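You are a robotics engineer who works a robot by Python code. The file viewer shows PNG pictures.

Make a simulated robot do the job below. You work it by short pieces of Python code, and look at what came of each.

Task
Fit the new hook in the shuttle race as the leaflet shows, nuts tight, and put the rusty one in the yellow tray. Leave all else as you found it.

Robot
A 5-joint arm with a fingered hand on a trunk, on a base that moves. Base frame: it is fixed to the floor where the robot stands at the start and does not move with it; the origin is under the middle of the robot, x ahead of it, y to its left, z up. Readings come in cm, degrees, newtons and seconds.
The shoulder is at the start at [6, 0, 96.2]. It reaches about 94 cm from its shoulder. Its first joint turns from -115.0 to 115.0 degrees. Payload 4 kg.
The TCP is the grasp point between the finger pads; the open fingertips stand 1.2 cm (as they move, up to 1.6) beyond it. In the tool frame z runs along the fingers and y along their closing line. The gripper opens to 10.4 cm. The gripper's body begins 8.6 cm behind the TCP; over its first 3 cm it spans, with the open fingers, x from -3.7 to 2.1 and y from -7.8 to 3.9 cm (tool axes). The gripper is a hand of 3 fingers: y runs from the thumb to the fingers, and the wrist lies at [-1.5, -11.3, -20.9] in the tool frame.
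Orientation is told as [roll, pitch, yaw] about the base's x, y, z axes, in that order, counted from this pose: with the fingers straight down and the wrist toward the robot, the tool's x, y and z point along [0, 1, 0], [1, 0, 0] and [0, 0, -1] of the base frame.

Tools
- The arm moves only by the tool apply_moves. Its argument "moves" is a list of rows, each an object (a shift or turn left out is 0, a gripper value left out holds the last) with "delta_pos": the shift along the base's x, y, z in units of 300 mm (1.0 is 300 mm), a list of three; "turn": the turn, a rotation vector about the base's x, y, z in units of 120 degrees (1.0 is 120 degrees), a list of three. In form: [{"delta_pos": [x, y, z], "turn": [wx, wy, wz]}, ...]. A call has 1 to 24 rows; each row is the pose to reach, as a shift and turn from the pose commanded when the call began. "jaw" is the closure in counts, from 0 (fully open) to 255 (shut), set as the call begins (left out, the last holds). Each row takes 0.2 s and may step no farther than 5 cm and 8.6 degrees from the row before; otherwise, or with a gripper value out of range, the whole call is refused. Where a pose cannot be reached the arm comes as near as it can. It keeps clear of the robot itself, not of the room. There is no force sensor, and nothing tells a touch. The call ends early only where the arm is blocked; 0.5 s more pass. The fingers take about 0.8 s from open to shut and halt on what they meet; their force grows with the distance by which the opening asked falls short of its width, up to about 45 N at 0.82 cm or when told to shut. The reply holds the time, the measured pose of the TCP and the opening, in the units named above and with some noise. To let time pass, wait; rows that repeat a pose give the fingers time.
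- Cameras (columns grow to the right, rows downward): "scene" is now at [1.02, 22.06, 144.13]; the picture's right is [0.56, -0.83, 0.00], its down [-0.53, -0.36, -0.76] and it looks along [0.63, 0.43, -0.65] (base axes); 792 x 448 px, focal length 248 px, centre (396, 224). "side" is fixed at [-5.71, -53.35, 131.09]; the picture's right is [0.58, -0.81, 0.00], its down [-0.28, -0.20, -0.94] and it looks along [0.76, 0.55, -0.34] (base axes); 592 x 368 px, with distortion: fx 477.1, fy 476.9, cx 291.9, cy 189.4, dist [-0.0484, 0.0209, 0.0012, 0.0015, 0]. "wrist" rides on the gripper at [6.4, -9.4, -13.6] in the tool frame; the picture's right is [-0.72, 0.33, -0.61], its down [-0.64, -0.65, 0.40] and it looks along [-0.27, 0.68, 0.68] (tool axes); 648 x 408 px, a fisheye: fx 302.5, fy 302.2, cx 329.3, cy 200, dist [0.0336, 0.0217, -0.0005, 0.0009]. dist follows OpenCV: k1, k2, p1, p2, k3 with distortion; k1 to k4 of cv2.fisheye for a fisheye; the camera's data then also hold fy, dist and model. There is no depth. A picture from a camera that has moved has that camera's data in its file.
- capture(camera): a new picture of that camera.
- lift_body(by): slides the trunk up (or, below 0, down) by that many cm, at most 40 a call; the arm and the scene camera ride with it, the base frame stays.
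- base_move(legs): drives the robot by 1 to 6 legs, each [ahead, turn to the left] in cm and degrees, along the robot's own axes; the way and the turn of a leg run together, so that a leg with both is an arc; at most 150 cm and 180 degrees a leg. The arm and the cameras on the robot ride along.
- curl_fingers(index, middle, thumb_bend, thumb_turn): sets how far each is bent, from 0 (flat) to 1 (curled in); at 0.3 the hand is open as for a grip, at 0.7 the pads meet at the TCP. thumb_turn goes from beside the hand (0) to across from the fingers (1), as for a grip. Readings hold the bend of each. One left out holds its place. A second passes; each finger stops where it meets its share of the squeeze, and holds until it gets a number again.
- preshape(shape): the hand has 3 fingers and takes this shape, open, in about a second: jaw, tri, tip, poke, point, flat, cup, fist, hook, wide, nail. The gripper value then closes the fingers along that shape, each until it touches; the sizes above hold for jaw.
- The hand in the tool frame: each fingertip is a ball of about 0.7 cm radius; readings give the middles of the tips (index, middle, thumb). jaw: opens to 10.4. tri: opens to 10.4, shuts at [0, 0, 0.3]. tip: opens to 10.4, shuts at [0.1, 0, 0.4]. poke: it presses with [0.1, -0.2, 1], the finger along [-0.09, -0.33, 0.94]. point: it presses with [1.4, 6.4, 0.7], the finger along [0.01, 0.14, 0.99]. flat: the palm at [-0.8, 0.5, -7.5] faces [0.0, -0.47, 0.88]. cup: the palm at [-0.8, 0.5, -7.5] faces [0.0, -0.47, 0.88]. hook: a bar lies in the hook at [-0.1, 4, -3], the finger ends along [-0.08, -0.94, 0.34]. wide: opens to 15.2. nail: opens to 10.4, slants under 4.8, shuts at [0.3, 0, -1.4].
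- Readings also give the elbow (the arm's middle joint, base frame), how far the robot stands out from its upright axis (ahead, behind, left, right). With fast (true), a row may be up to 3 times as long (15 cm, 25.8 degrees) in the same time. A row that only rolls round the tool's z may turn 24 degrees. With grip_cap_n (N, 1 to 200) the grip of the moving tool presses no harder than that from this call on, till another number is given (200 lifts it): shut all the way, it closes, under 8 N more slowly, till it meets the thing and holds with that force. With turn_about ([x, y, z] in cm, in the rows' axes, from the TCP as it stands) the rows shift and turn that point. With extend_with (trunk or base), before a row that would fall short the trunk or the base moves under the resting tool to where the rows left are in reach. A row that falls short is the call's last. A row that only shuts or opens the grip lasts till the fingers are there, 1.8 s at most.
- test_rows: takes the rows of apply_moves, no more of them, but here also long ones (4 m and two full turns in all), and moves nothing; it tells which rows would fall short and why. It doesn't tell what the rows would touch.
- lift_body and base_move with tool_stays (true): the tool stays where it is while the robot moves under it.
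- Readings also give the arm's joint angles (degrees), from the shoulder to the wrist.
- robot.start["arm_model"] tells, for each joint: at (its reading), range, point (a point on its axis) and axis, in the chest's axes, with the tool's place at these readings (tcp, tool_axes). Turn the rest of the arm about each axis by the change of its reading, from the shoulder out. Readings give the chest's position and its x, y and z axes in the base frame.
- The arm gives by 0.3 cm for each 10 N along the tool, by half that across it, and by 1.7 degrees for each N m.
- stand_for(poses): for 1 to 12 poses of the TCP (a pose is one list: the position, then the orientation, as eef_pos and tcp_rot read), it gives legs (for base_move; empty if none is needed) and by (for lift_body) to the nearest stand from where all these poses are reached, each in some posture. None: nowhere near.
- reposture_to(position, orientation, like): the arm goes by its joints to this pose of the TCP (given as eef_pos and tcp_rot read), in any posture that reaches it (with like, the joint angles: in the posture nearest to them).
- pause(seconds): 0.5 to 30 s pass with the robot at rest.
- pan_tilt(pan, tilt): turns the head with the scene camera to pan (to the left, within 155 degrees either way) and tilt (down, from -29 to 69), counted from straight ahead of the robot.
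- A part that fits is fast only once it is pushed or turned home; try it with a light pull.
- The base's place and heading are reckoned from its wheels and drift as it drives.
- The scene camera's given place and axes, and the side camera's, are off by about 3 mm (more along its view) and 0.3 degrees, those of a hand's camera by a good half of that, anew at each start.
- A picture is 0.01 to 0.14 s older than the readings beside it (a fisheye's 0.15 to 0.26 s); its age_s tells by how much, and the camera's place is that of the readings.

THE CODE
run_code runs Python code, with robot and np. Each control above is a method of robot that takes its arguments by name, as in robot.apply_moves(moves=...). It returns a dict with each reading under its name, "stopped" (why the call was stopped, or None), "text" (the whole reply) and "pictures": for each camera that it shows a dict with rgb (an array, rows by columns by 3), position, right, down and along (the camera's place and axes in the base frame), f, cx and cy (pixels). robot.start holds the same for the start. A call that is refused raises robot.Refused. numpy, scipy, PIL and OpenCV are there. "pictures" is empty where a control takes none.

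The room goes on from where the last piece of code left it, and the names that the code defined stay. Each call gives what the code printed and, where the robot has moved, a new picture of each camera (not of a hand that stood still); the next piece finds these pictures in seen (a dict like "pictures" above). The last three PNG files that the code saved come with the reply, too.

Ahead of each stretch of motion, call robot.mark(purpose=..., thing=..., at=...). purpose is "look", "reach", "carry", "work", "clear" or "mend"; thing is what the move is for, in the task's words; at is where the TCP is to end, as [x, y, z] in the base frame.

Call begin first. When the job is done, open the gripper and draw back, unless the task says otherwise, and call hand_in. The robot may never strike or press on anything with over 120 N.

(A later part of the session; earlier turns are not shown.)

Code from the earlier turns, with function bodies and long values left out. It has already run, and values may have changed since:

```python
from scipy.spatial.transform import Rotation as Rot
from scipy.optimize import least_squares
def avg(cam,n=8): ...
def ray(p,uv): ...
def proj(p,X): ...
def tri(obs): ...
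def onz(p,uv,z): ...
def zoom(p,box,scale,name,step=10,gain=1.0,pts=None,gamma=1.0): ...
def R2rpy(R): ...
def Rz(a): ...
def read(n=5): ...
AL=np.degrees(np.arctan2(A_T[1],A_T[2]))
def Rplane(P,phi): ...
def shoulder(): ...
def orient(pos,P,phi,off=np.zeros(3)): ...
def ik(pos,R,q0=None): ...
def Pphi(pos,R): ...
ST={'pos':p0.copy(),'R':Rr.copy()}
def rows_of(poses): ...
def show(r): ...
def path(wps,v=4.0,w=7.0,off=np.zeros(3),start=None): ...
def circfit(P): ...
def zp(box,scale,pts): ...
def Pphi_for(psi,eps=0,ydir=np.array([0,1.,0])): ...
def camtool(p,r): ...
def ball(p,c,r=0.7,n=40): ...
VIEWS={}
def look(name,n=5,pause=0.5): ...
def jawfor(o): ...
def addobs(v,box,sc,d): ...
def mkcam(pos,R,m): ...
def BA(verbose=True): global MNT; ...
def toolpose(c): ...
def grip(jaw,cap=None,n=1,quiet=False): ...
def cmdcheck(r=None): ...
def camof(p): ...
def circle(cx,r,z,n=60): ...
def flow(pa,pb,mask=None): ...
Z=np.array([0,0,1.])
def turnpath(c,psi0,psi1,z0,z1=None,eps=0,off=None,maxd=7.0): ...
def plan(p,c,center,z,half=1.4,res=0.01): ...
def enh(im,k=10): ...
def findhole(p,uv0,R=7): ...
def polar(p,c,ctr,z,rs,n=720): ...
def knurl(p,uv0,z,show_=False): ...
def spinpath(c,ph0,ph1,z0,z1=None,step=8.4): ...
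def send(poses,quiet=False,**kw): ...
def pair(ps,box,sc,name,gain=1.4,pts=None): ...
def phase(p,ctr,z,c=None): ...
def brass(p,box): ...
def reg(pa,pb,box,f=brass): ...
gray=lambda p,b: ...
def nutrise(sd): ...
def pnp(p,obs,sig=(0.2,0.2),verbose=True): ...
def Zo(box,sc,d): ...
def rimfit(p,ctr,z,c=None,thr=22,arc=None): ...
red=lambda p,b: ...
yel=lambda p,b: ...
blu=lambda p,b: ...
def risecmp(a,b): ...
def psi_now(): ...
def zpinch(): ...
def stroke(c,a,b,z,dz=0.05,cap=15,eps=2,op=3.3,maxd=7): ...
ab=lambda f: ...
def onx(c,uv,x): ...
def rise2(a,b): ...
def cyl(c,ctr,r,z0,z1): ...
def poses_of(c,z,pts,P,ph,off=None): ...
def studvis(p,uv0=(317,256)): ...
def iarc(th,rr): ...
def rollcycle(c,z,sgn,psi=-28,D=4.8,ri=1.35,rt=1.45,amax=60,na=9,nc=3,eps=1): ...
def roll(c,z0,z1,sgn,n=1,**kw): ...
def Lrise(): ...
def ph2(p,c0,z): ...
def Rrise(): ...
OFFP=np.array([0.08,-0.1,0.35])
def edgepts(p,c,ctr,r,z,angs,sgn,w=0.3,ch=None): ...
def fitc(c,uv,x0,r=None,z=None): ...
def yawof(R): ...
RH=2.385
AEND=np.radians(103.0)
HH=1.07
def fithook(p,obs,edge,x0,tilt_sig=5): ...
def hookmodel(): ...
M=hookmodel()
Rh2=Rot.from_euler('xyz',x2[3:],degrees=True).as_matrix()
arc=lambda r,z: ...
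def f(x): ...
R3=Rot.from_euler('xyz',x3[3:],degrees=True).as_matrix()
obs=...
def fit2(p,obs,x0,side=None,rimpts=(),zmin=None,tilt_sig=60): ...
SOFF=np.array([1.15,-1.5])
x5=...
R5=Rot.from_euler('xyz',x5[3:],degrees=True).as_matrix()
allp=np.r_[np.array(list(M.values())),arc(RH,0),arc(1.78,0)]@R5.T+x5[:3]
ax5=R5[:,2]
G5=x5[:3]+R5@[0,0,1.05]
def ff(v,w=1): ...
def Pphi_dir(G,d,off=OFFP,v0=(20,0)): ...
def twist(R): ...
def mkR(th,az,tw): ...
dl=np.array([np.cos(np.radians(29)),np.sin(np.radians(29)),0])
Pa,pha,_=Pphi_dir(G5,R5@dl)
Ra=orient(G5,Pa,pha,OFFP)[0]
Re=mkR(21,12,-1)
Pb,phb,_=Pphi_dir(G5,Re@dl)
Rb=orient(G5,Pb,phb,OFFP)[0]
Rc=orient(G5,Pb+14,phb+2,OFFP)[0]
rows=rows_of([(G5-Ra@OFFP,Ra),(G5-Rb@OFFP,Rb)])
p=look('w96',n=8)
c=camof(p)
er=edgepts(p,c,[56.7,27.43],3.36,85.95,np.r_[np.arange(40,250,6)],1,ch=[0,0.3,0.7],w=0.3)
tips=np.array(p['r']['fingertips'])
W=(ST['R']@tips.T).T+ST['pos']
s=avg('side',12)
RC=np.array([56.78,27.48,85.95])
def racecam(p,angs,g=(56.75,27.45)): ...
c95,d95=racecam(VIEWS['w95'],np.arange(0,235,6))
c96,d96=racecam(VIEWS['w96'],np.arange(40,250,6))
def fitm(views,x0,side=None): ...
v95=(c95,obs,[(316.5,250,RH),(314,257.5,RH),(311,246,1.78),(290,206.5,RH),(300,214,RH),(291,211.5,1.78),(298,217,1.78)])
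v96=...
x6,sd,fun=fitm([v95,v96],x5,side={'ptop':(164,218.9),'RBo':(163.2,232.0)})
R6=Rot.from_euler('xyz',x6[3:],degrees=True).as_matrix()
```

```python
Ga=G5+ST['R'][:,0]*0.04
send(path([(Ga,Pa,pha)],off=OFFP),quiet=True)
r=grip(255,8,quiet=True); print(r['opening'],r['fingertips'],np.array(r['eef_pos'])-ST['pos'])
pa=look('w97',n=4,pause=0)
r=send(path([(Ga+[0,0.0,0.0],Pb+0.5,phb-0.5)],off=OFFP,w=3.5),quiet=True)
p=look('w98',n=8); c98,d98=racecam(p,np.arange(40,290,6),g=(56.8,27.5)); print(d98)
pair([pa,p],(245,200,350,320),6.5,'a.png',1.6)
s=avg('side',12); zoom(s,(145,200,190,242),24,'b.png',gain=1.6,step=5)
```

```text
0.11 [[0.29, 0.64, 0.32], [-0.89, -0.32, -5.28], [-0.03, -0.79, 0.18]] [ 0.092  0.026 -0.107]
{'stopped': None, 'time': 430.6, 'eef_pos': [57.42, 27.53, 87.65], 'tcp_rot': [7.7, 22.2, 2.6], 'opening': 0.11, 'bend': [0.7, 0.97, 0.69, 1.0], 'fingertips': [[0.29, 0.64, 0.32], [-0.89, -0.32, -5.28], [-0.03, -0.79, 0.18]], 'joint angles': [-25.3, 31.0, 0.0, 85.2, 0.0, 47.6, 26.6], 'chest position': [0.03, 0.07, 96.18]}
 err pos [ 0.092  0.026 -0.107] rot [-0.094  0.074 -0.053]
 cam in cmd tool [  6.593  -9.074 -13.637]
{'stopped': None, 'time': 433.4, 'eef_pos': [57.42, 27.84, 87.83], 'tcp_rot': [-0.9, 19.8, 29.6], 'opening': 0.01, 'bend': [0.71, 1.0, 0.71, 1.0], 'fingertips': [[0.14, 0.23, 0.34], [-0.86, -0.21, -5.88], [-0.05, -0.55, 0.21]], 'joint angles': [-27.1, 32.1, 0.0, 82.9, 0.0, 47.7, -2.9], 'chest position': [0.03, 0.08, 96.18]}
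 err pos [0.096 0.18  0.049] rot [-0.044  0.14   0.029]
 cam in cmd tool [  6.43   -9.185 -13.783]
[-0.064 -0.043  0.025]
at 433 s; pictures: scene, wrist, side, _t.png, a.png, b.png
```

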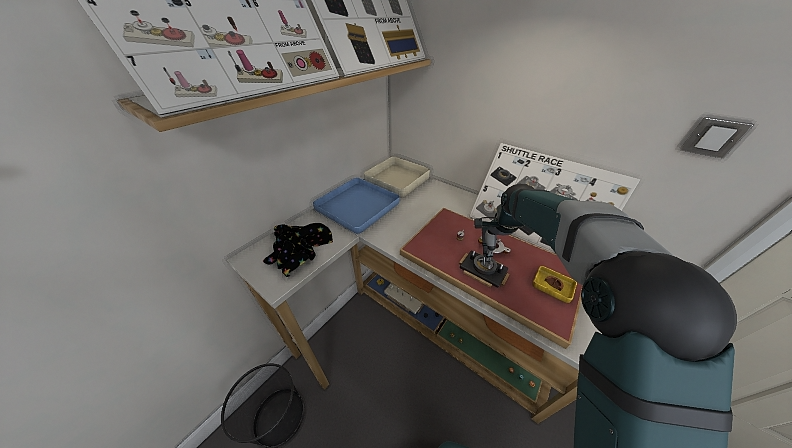

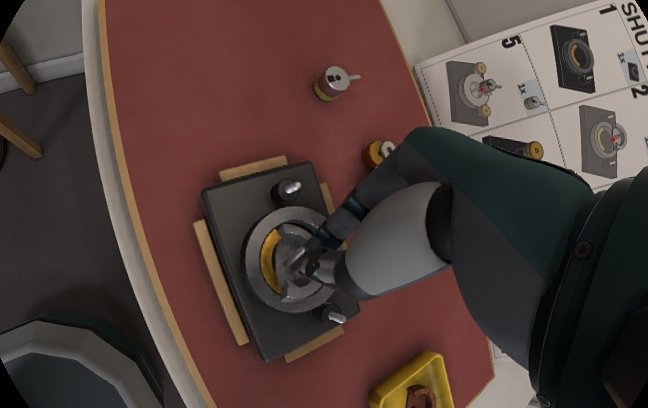

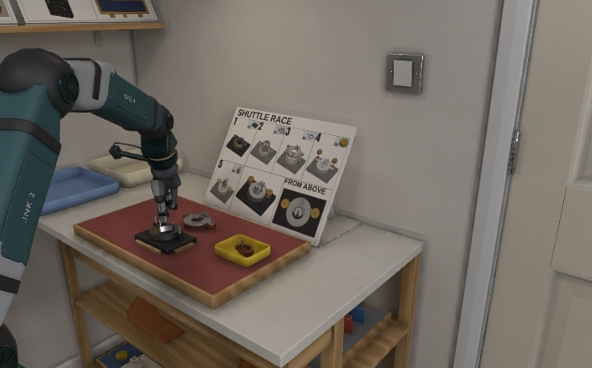

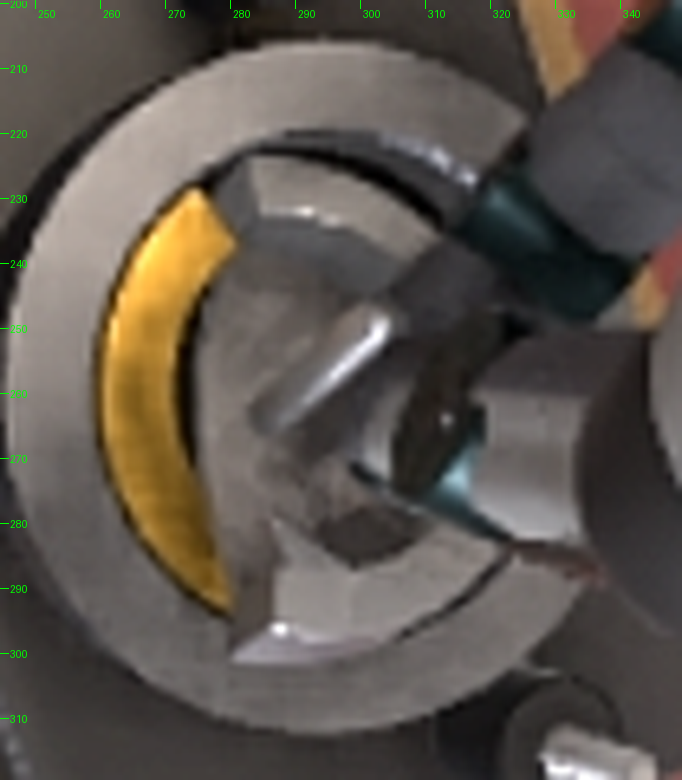

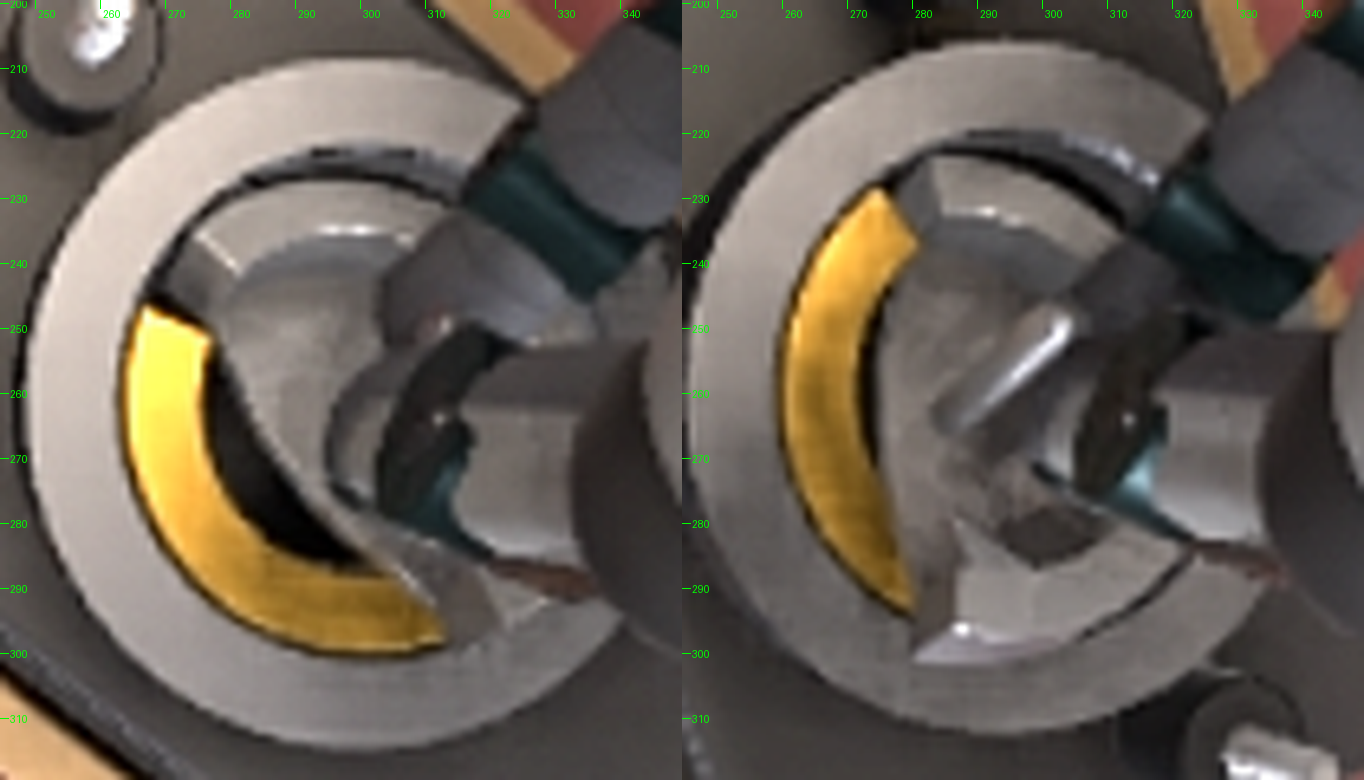

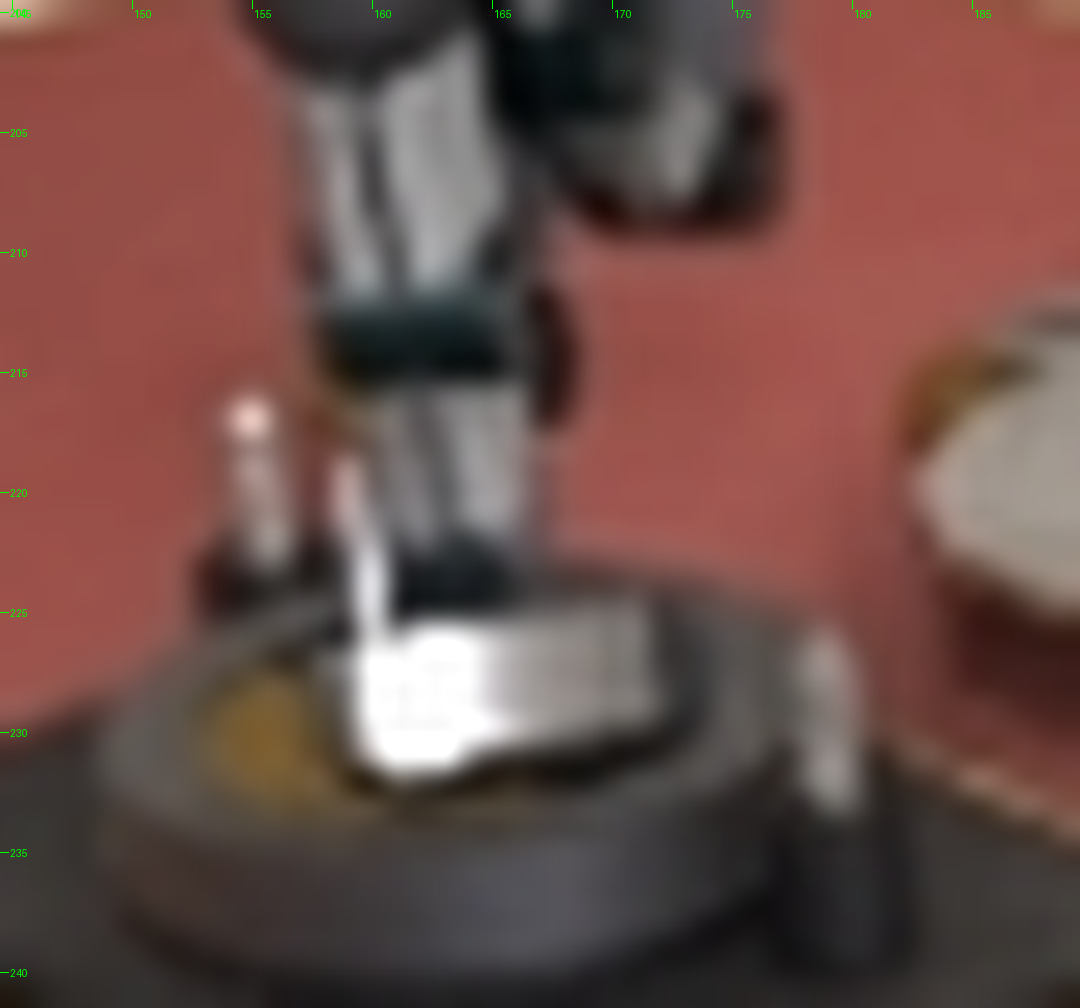

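```python
obs98={'LTo':(282.6,223.3),'LTi':(284.3,232.5),'RTo':(286.3,297.3),'RBo':(280.2,301.3),'pbase':(286,263),'ptop':(302.6,249.3)}
v98=(c98,obs98,[(293,223.8,RH),(303,228.5,RH),(310,234.5,RH),(292,232.5,1.78),(302,236,1.78),(305,297.5,RH),(315,291,RH),(321,285,RH),(300,286.5,1.78),(309,280,1.78)])
x7,sd,fun=fitm([v98],x6,side={'ptop':(159,218.9)}); print(x7,sd,fun)
R7=Rot.from_euler('xyz',x7[3:],degrees=True).as_matrix(); print(twist(R7))
B=arc(RH,-HH)@R7.T+x7[:3]; T=arc(RH,0)@R7.T+x7[:3]
print(np.c_[np.degrees(np.linspace(-AEND,AEND,25)),np.hypot(*(B[:,:2]-RC[:2]).T),B[:,2],np.hypot(*(T[:,:2]-RC[:2]).T),T[:,2]][::2])
allp=np.r_[np.array(list(M.values())),arc(RH,0),arc(1.78,0)]@R7.T+x7[:3]
zoom(p,(245,200,350,320),8,'a.png',gain=1.6,step=5,pts=proj(c98,allp))
for k in ['w7','w8','w10','w12','w13']: print(k,VIEWS[k]['r']['fingertips'],VIEWS[k]['r']['bend'],VIEWS[k]['r']['opening'])
pair([VIEWS['w7'],VIEWS['w13'],VIEWS['w6']],(270,180,400,320),4,'b.png',1.6)
```

```text
[ 56.189  27.763  86.588 -20.745  -0.149 -27.707] [0.039 0.024 0.089 0.76  1.271 0.785] [-2.848  0.117 -1.157 -0.604 -0.654 -0.131 -0.899 -0.375  1.987  0.861  0.659 -0.35   0.386 -1.084 -2.834 -0.015  0.337  0.653 -0.769 -0.496 -1.262
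 -3.339  1.057  0.971]
(np.float64(20.745714105214333), np.float64(62.68599850210924), np.float64(-27.734089218881802))
[[-103.       2.838   86.409    2.5     87.409]
 [ -85.833    2.671   86.43     2.3     87.431]
 [ -68.667    2.49    86.376    2.112   87.377]
 [ -51.5      2.304   86.252    1.954   87.253]
 [ -34.333    2.119   86.068    1.835   87.069]
 [ -17.167    1.942   85.842    1.761   86.843]
 [   0.       1.779   85.593    1.73    86.594]
 [  17.167    1.647   85.343    1.744   86.344]
 [  34.333    1.571   85.116    1.804   86.116]
 [  51.5      1.58    84.93     1.912   85.93 ]
 [  68.667    1.689   84.802    2.065   85.803]
 [  85.833    1.883   84.745    2.252   85.745]
 [ 103.       2.131   84.762    2.456   85.763]]
w7 [[0.17, 2.36, -1.38], [-0.97, -0.33, -4.78], [0.11, -2.67, -1.53]] [0.69, 0.93, 0.45, 1.0] 3.51
w8 [[0.17, 2.36, -1.38], [-0.82, -0.35, -4.69], [0.24, -2.49, -1.48]] [0.69, 0.93, 0.5, 1.0] 3.34
w10 [[0.34, 1.5, -1.41], [-0.81, -0.39, -5.69], [0.23, -1.68, -1.54]] [0.73, 1.0, 0.5, 1.0] 1.73
w12 [[0.41, 1.38, -1.26], [-0.83, -0.21, -5.88], [0.2, -1.7, -1.47]] [0.73, 1.0, 0.5, 1.0] 1.37
w13 [[0.28, 1.4, -1.34], [-0.86, -0.31, -5.71], [0.34, -1.72, -1.47]] [0.73, 1.0, 0.5, 1.0] 1.58
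at 433 s; pictures: a.png, _t.png, b.png
```

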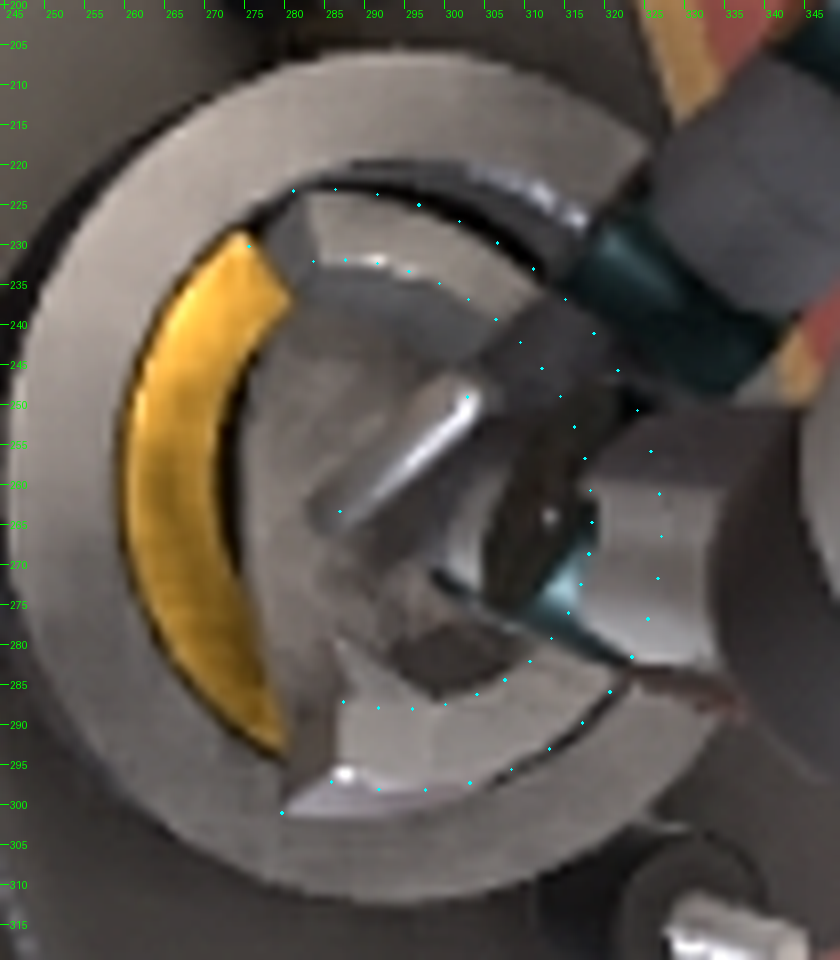

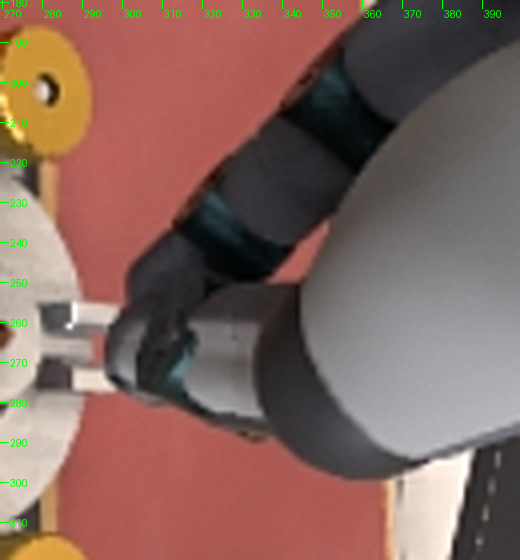

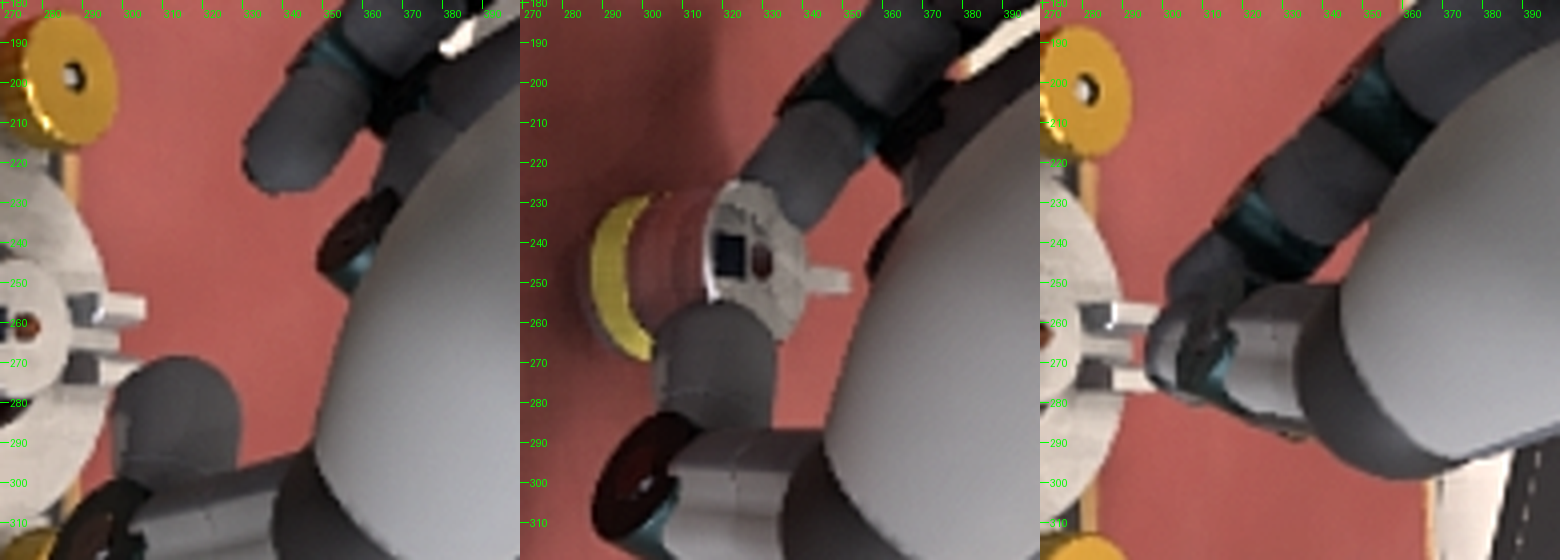

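```python
cur=ST['pos']+ST['R']@OFFP
robot.mark(purpose='mend',thing='new hook',at=[54.2,25.6,89.6])
send(path([(cur+[0.1,-0.05,0.7],ST['P'],ST['phi'],0.35),(cur+[0.1,-0.1,2.2],ST['P']+3,0,0.8)],off=OFFP),quiet=True)
send(path([(np.array([54.3,25.6,89.3]),AL-4,0,1.5)],off=OFFP),quiet=True,jaw=jawfor(2.2))
p=look('w99',n=8); c99,d99=racecam(p,np.arange(0,235,6),g=(56.7,27.43)); print(d99)
zoom(p,(240,175,350,295),9,'a.png',gain=1.7,step=5)
s=avg('side',12); zoom(s,(145,208,185,242),26,'b.png',gain=1.6,step=5)
```

```text
{'stopped': None, 'time': 436.6, 'eef_pos': [54.5, 25.75, 89.49], 'tcp_rot': [0.1, 4.0, 26.4], 'opening': 2.33, 'bend': [0.61, 0.93, 0.61, 1.0], 'fingertips': [[-0.03, 1.8, 0.39], [-0.92, -0.43, -4.69], [0.0, -1.93, 0.33]], 'joint angles': [-26.4, 16.8, 0.0, 106.5, 0.0, 23.7, 0.1], 'chest position': [0.02, 0.07, 96.18]}
 err pos [ 0.053  0.167 -0.152] rot [0.089 0.044 0.086]
 cam in cmd tool [  6.559  -9.238 -13.617]
[-0.011  0.013 -0.106]
at 437 s; pictures: scene, wrist, side, a.png, b.png
```

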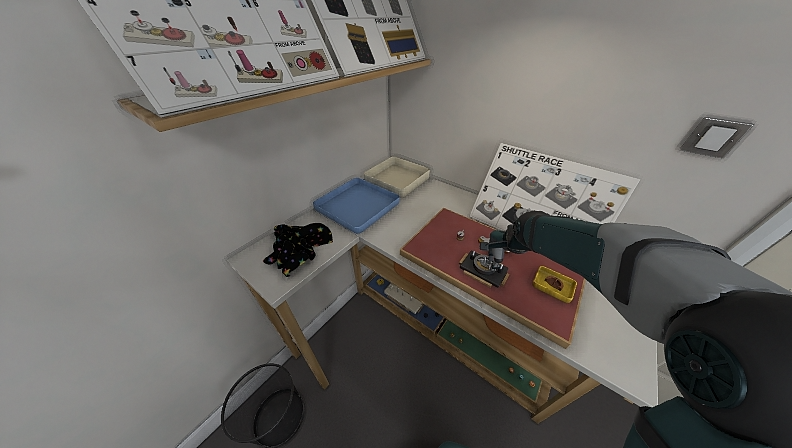

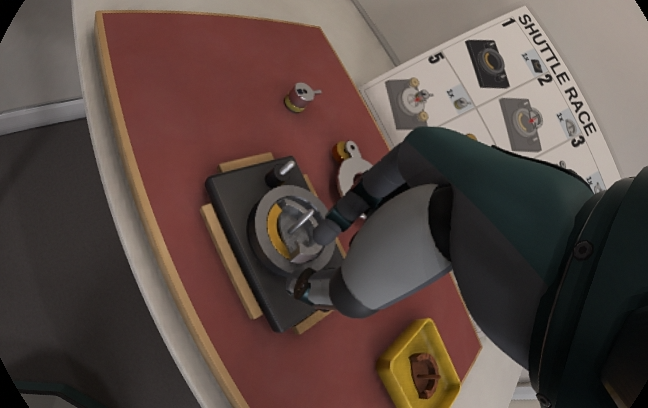

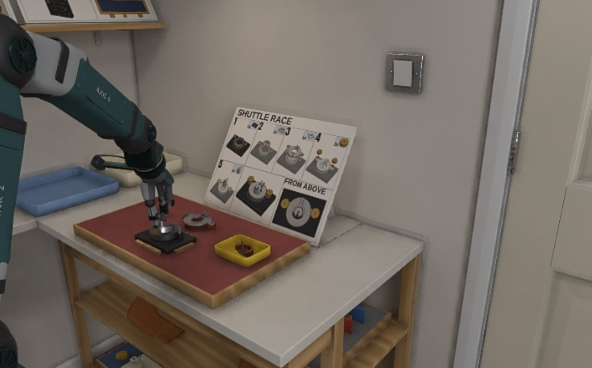

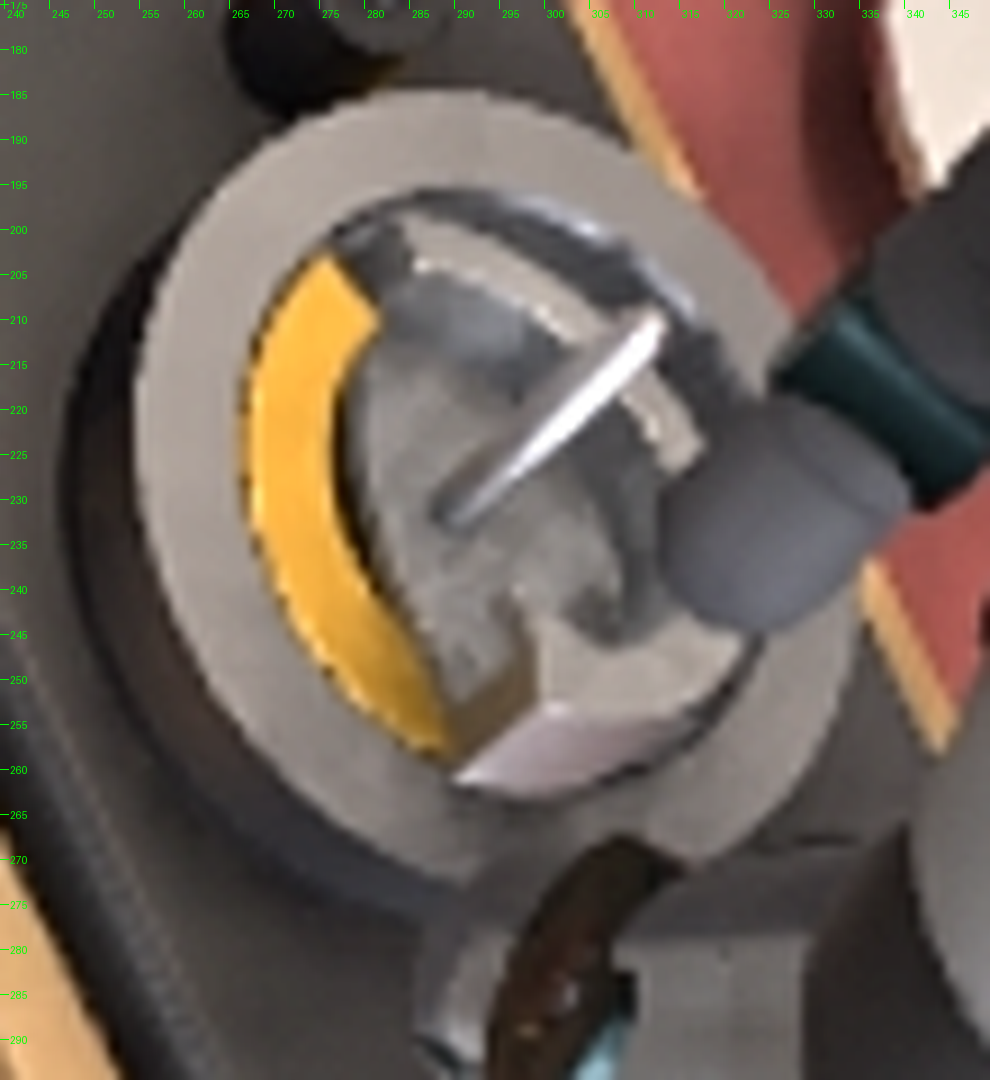

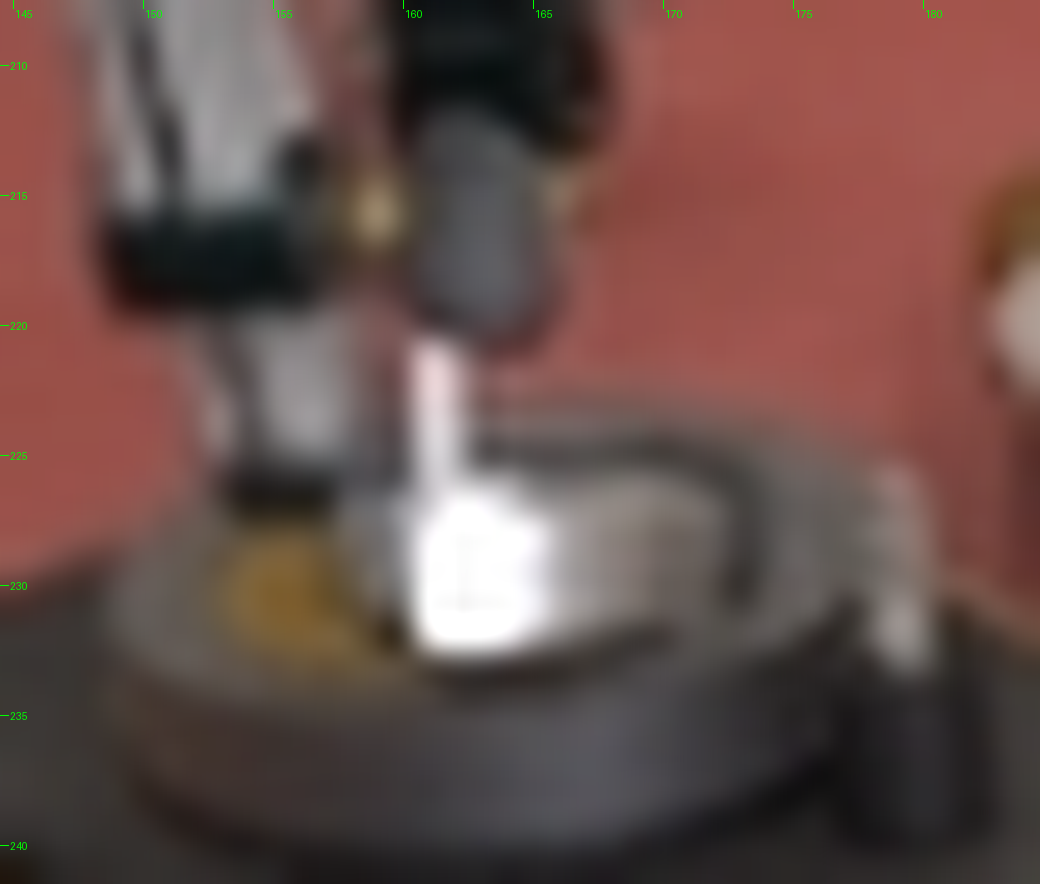

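```python
obs99={'LTo':(283.3,198.3),'LTi':(285,204.7),'RTo':(299.8,253),'RBo':(289.3,261.3),'pbase':(290,230.3),'ptop':(311.3,209.6)}
v99=(c99,obs99,[(292,200.5,RH),(300,205.5,RH),(313.5,217,RH),(317.5,223.5,RH),(294,206.5,1.78),(302,212,1.78),(314.5,226.5,1.78),(310,253.8,RH),(318,251.5,RH),(308,246.3,1.78)])
x8,sd,fun=fitm([v99],x7,side={'ptop':(161.2,219.5),'RBo':(160.6,232.2)}); print(x8,sd,fun)
R8=Rot.from_euler('xyz',x8[3:],degrees=True).as_matrix(); print(twist(R8))
Q={k:x8[:3]+R8@np.array(v) for k,v in M.items()}; print(Q,'axis',R8[:,2])
B=arc(RH,-HH)@R8.T+x8[:3]; T=arc(RH,0)@R8.T+x8[:3]
print(np.c_[np.degrees(np.linspace(-AEND,AEND,25)),np.degrees(np.arctan2(*(B[:,1::-1]-RC[1::-1]).T)),np.hypot(*(B[:,:2]-RC[:2]).T),B[:,2],np.hypot(*(T[:,:2]-RC[:2]).T),T[:,2]][::2])
allp=np.r_[np.array(list(M.values())),arc(RH,0),arc(1.78,0)]@R8.T+x8[:3]
zoom(p,(240,175,350,295),9,'a.png',gain=1.7,step=5,pts=proj(c99,allp))
```

```text
[ 56.349  27.704  86.552 -20.337   8.935 -30.849] [0.057 0.017 0.074 0.649 0.735 1.007] [-1.993 -0.372  1.394 -0.055 -0.904 -1.31   1.24  -0.779 -0.562  2.37  -0.303  0.745  0.158 -1.427  0.526 -0.702  0.729 -0.601  0.921 -0.673 -0.285
 -0.21   0.657 -0.898  0.343 -0.526]
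(np.float64(22.137326624758167), np.float64(36.4146843038467), np.float64(-29.24337499346853))
{'LTo': array([56.904, 29.911, 85.838]), 'LTi': array([56.763, 29.351, 86.019]), 'LBo': array([56.579, 29.672, 84.847]), 'RTo': array([54.884, 26.041, 87.433]), 'RBo': array([54.56 , 25.802, 86.442]), 'ptop': array([56.864, 28.085, 88.127]), 'pbase': array([56.106, 27.525, 85.811])} axis [0.303 0.224 0.926]
[[-103.    -142.913    2.783   86.442    2.38    87.433]
 [ -85.833 -128.242    2.653   86.351    2.266   87.342]
 [ -68.667 -113.141    2.506   86.189    2.168   87.18 ]
 [ -51.5    -97.541    2.342   85.971    2.082   86.962]
 [ -34.333  -81.195    2.158   85.717    2.003   86.708]
 [ -17.167  -63.605    1.96    85.449    1.931   86.44 ]
 [   0.     -43.987    1.761   85.191    1.871   86.182]
 [  17.167  -21.468    1.593   84.965    1.84    85.957]
 [  34.333    4.098    1.503   84.793    1.856   85.784]
 [  51.5     30.911    1.532   84.69     1.934   85.681]
 [  68.667   55.876    1.686   84.664    2.07    85.655]
 [  85.833   77.25     1.925   84.717    2.246   85.709]
 [ 103.      95.236    2.201   84.847    2.434   85.838]]
at 437 s; pictures: a.png
```

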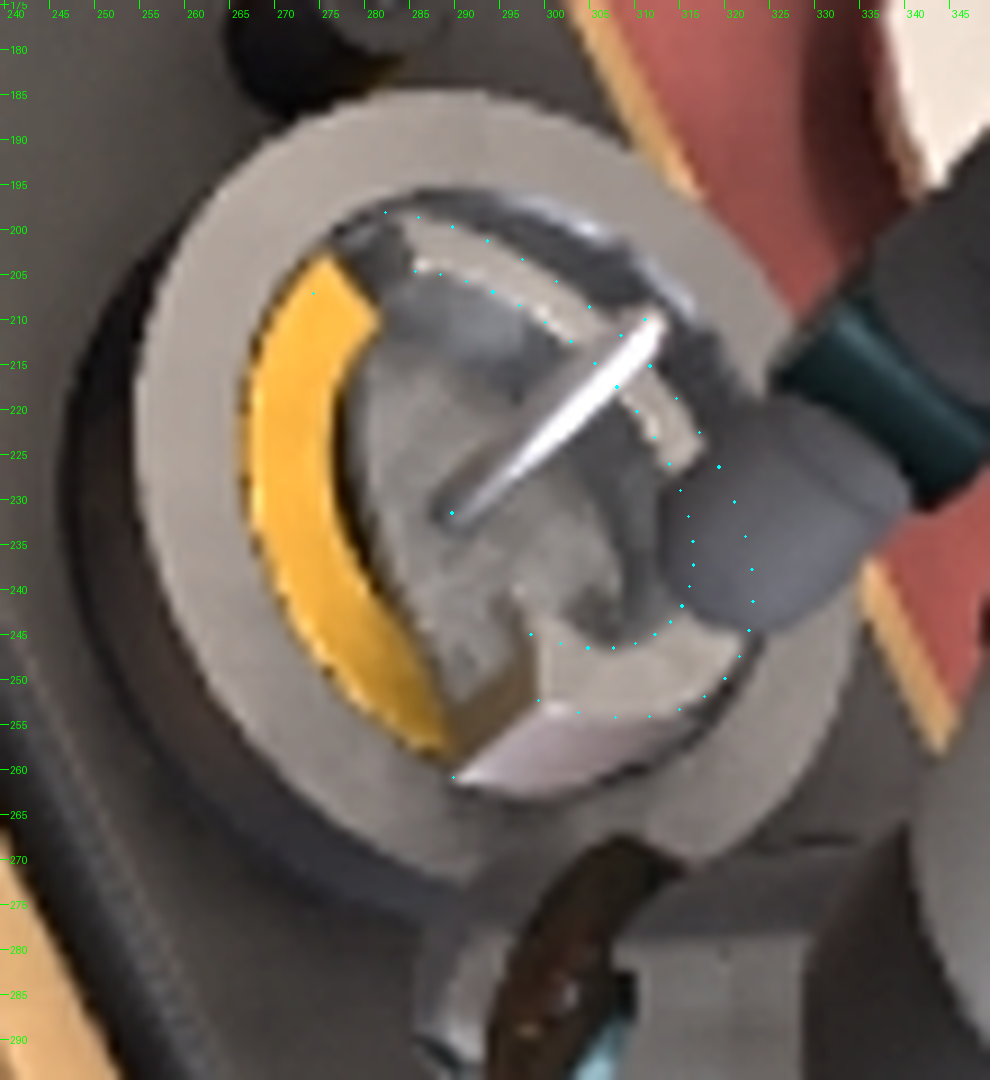

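```python
OFFI=np.array([-0.03,1.8,0.39])
robot.mark(purpose='mend',thing='new hook',at=[53.8,25.2,87.5])
send(path([(np.array([54.2,26.95,88.7]),AL,0,1.0),(np.array([53.95,27.0,87.5]),AL,0,0.6),(np.array([54.4,26.52,87.42]),AL,0,0.22),(np.array([55.0,26.08,87.3]),AL,0,0.19),(np.array([55.4,25.88,87.22]),AL,0,0.16)],off=OFFI),quiet=True)
p=look('w100',n=8); c,d=racecam(p,np.arange(0,215,6),g=(56.7,27.43)); print(d)
zoom(p,(255,165,365,285),9,'a.png',gain=1.7,step=5)
s=avg('side',12); zoom(s,(145,208,185,242),26,'b.png',gain=1.6,step=5)
```

```text
{'stopped': None, 'time': 440.6, 'eef_pos': [53.98, 25.31, 87.58], 'tcp_rot': [0.0, -0.1, 26.2], 'opening': 2.33, 'bend': [0.61, 0.93, 0.61, 1.0], 'fingertips': [[-0.03, 1.8, 0.39], [-0.92, -0.43, -4.69], [0.0, -1.93, 0.33]], 'joint angles': [-26.2, 15.8, 0.0, 113.1, 0.0, 14.0, 0.0], 'chest position': [0.02, 0.07, 96.18]}
 err pos [ 0.209  0.197 -0.03 ] rot [ 0.044 -0.09   0.022]
 cam in cmd tool [  6.47   -9.111 -13.56 ]
[ 0.053  0.039 -0.01 ]
at 441 s; pictures: scene, wrist, side, a.png, b.png
```

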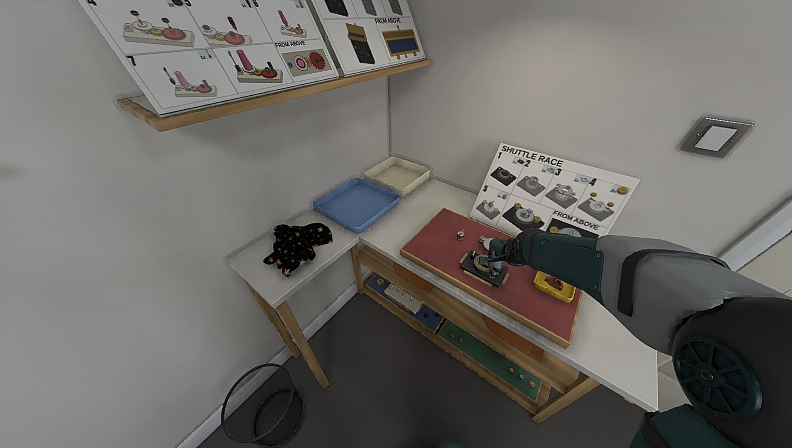

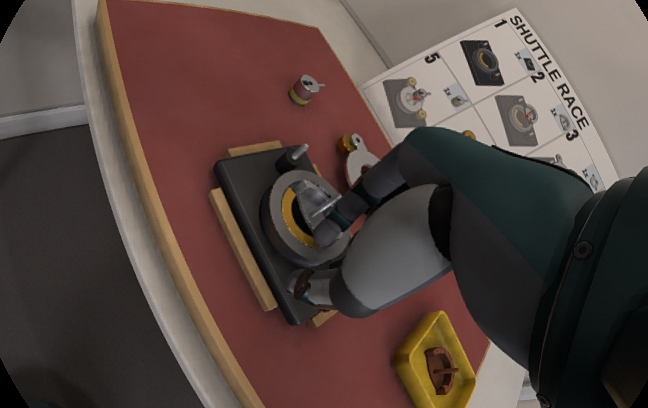

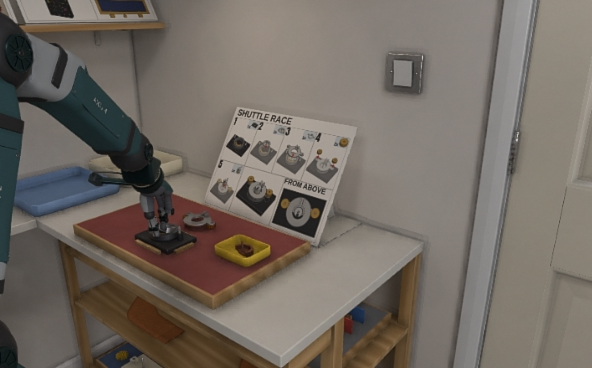

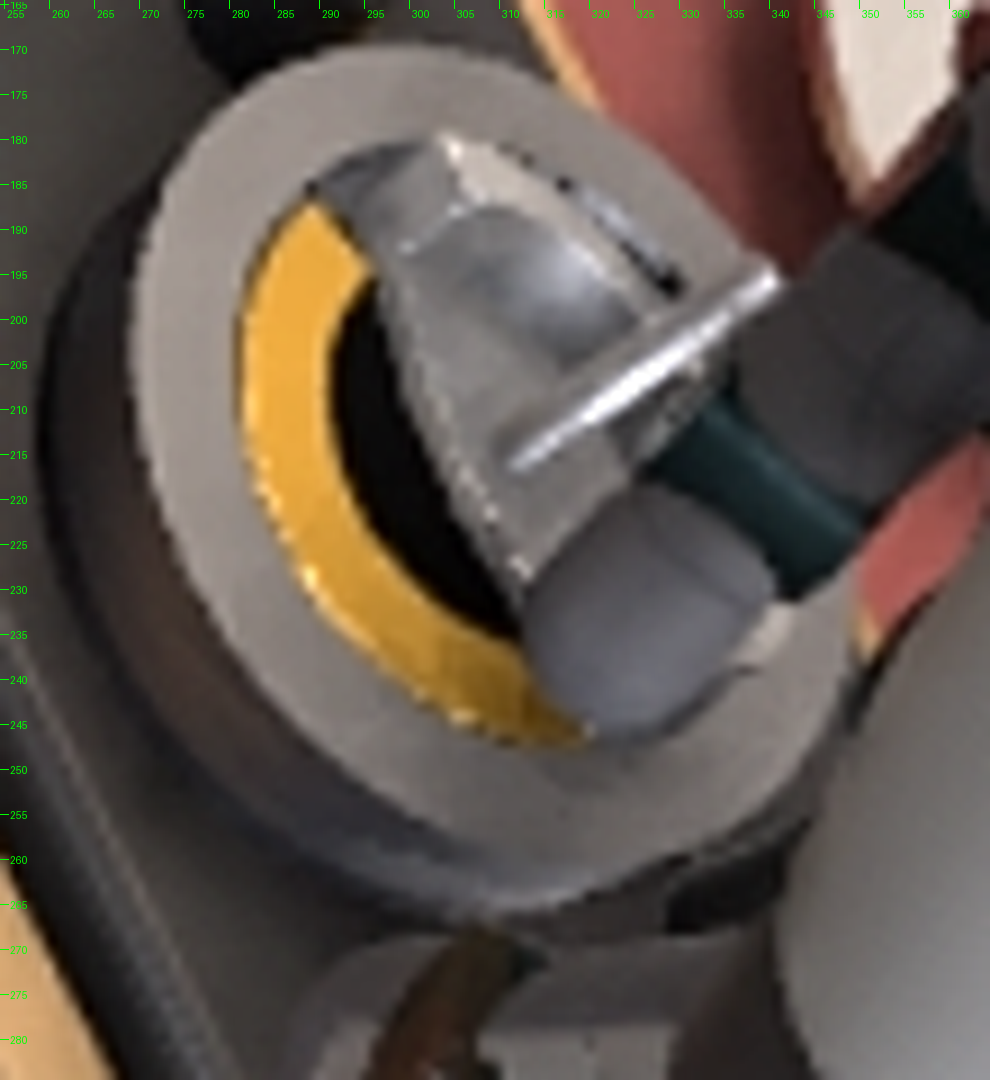

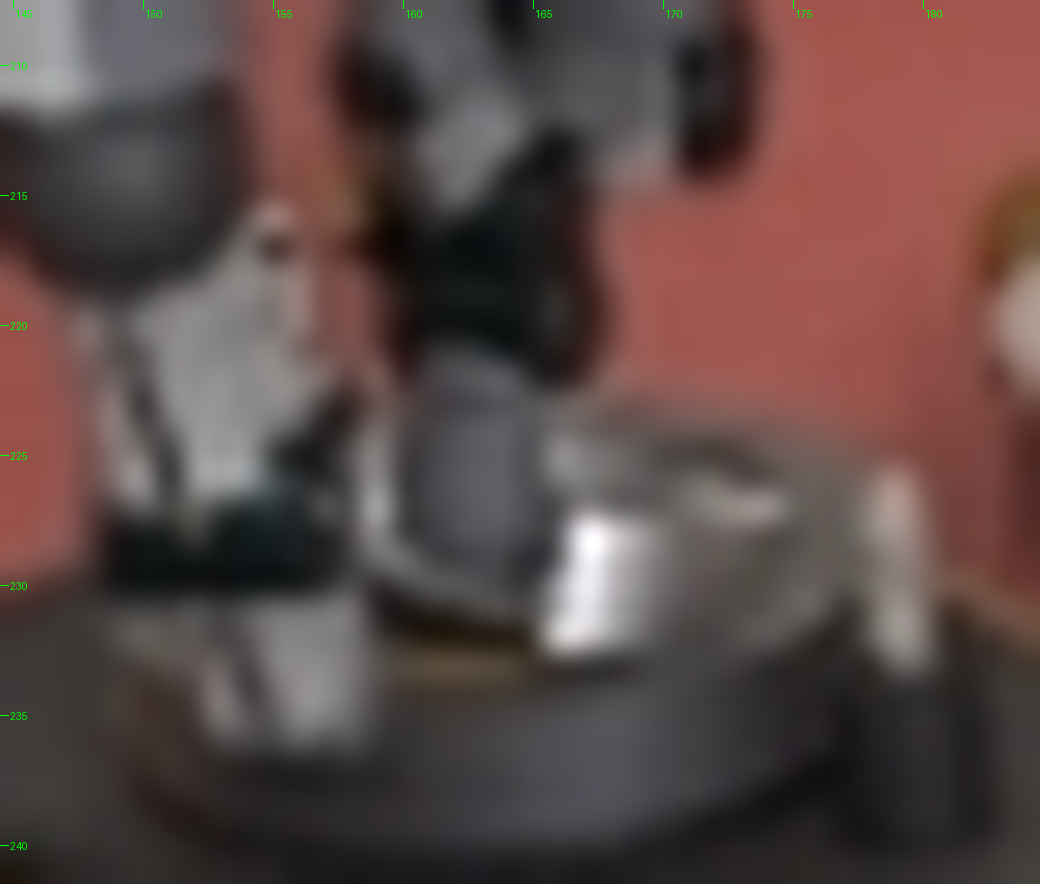

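```python
obs100={'LTo':(302.8,179.0),'LTi':(307,187),'pbase':(312,214.3),'ptop':(339.0,194.3)}
v100=(c,obs100,[(311,181.5,RH),(320,189,RH),(327,197.5,RH),(312,188,1.78),(319,192.5,1.78),(325,200,1.78)])
x9,sd,fun=fitm([v100],x6,side={'RTo':(166.7,227.3),'RBo':(165.6,232.3)}); print(x9,sd,fun)
R9=Rot.from_euler('xyz',x9[3:],degrees=True).as_matrix(); print(twist(R9))
Q={k:x9[:3]+R9@np.array(v) for k,v in M.items()}; print(Q,'axis',R9[:,2])
def arcs(x,R):
    B=arc(RH,-HH)@R.T+x[:3]; T=arc(RH,0)@R.T+x[:3]
    print(np.c_[np.degrees(np.linspace(-AEND,AEND,25)),np.degrees(np.arctan2(*(B[:,1::-1]-RC[1::-1]).T)),np.hypot(*(B[:,:2]-RC[:2]).T),B[:,2],np.hypot(*(T[:,:2]-RC[:2]).T),T[:,2]][::3])
    return np.r_[np.array(list(M.values())),arc(RH,0),arc(1.78,0)]@R.T+x[:3]
allp=arcs(x9,R9)
zoom(p,(255,165,365,285),9,'a.png',gain=1.7,step=5,pts=proj(c,allp))
```

```text
[ 57.115  27.512  86.462 -10.748  20.336 -19.959] [0.093 0.031 0.097 1.088 1.057 1.759] [-0.132  0.117  0.102 -1.428 -1.406 -0.185  1.362  0.33   1.506  0.988 -0.653 -0.657  0.83  -1.754 -0.392  0.715  0.224  0.09 ]
(np.float64(22.894968478980243), np.float64(8.68435802114343), np.float64(-18.025843143375244))
{'LTo': array([57.28 , 29.881, 86.242]), 'LTi': array([57.239, 29.28 , 86.298]), 'LBo': array([56.869, 29.818, 85.257]), 'RTo': array([56.005, 25.486, 87.055]), 'RBo': array([55.593, 25.423, 86.069]), 'ptop': array([57.769, 27.612, 88.028]), 'pbase': array([56.808, 27.465, 85.725])} axis [0.385 0.059 0.921]
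[[-103.    -119.986    2.374   86.069    2.139   87.055]
 [ -77.25   -95.963    2.412   85.7      2.342   86.686]
 [ -51.5    -72.404    2.382   85.287    2.481   86.273]
 [ -25.75   -47.93     2.288   84.911    2.541   85.897]
 [   0.     -21.407    2.176   84.648    2.545   85.633]
 [  25.75     7.088    2.118   84.549    2.534   85.534]
 [  51.5     35.811    2.151   84.634    2.529   85.62 ]
 [  77.25    62.839    2.248   84.887    2.515   85.873]
 [ 103.      87.824    2.34    85.257    2.453   86.242]]
at 441 s; pictures: a.png
```

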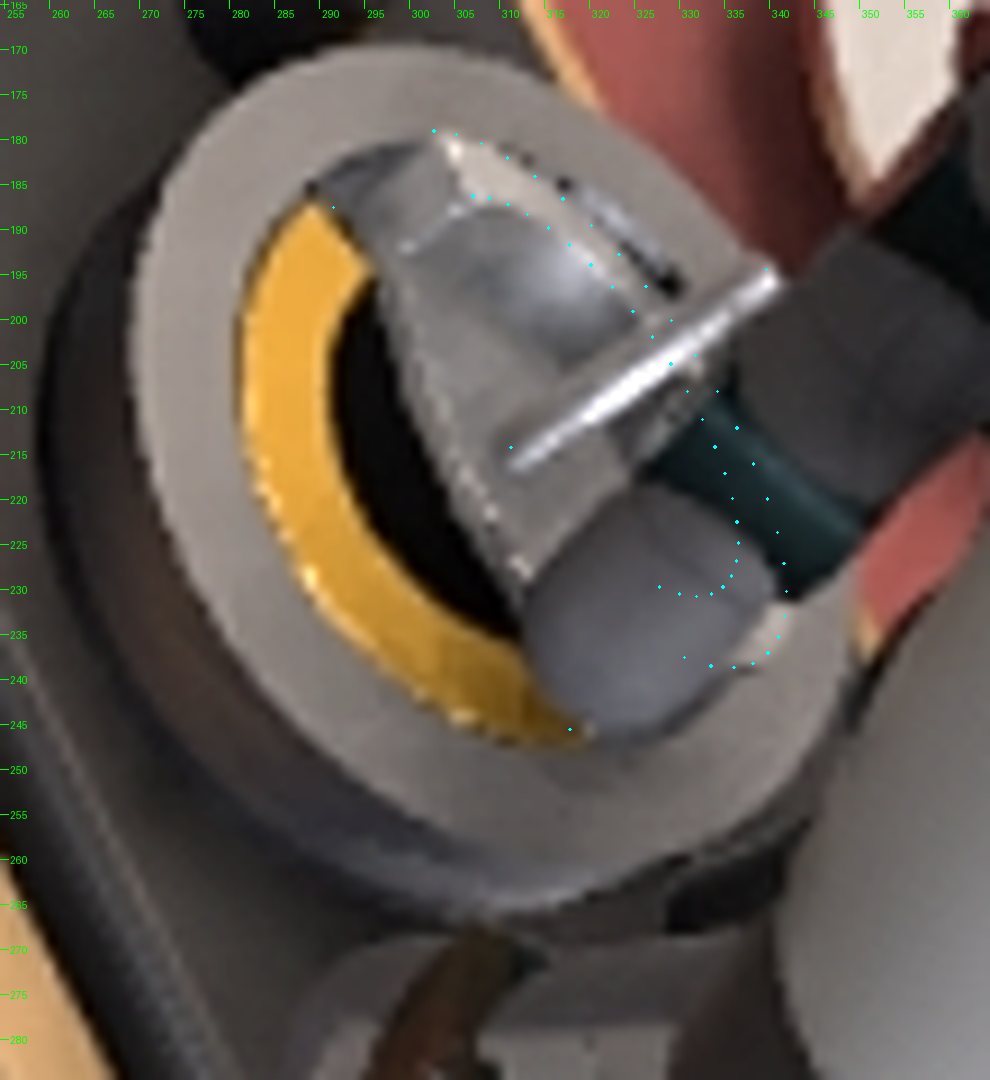

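```python
send(path([(np.array([55.9,25.74,87.15]),AL,0,0.11)],off=OFFI),quiet=True)
p=look('w101',n=8); c,d=racecam(p,np.arange(0,215,6),g=(56.7,27.43)); print(d)
zoom(p,(250,165,360,285),9,'a.png',gain=1.7,step=5)
s=avg('side',12); zoom(s,(145,208,185,242),26,'b.png',gain=1.6,step=5)
```

```text
{'stopped': None, 'time': 442.2, 'eef_pos': [54.32, 25.18, 87.41], 'tcp_rot': [-0.2, -0.1, 26.2], 'opening': 2.07, 'bend': [0.61, 0.93, 0.61, 1.0], 'fingertips': [[0.05, 1.67, 0.36], [-0.92, -0.43, -4.69], [0.0, -1.93, 0.33]], 'joint angles': [-25.9, 16.4, 0.0, 112.6, 0.0, 14.0, -0.3], 'chest position': [0.0, 0.08, 96.19]}
 err pos [ 0.053  0.197 -0.13 ] rot [-0.136 -0.178  0.374]
 cam in cmd tool [  6.54   -9.296 -13.55 ]
[-0.062  0.032 -0.082]
at 442 s; pictures: scene, wrist, side, a.png, b.png
```

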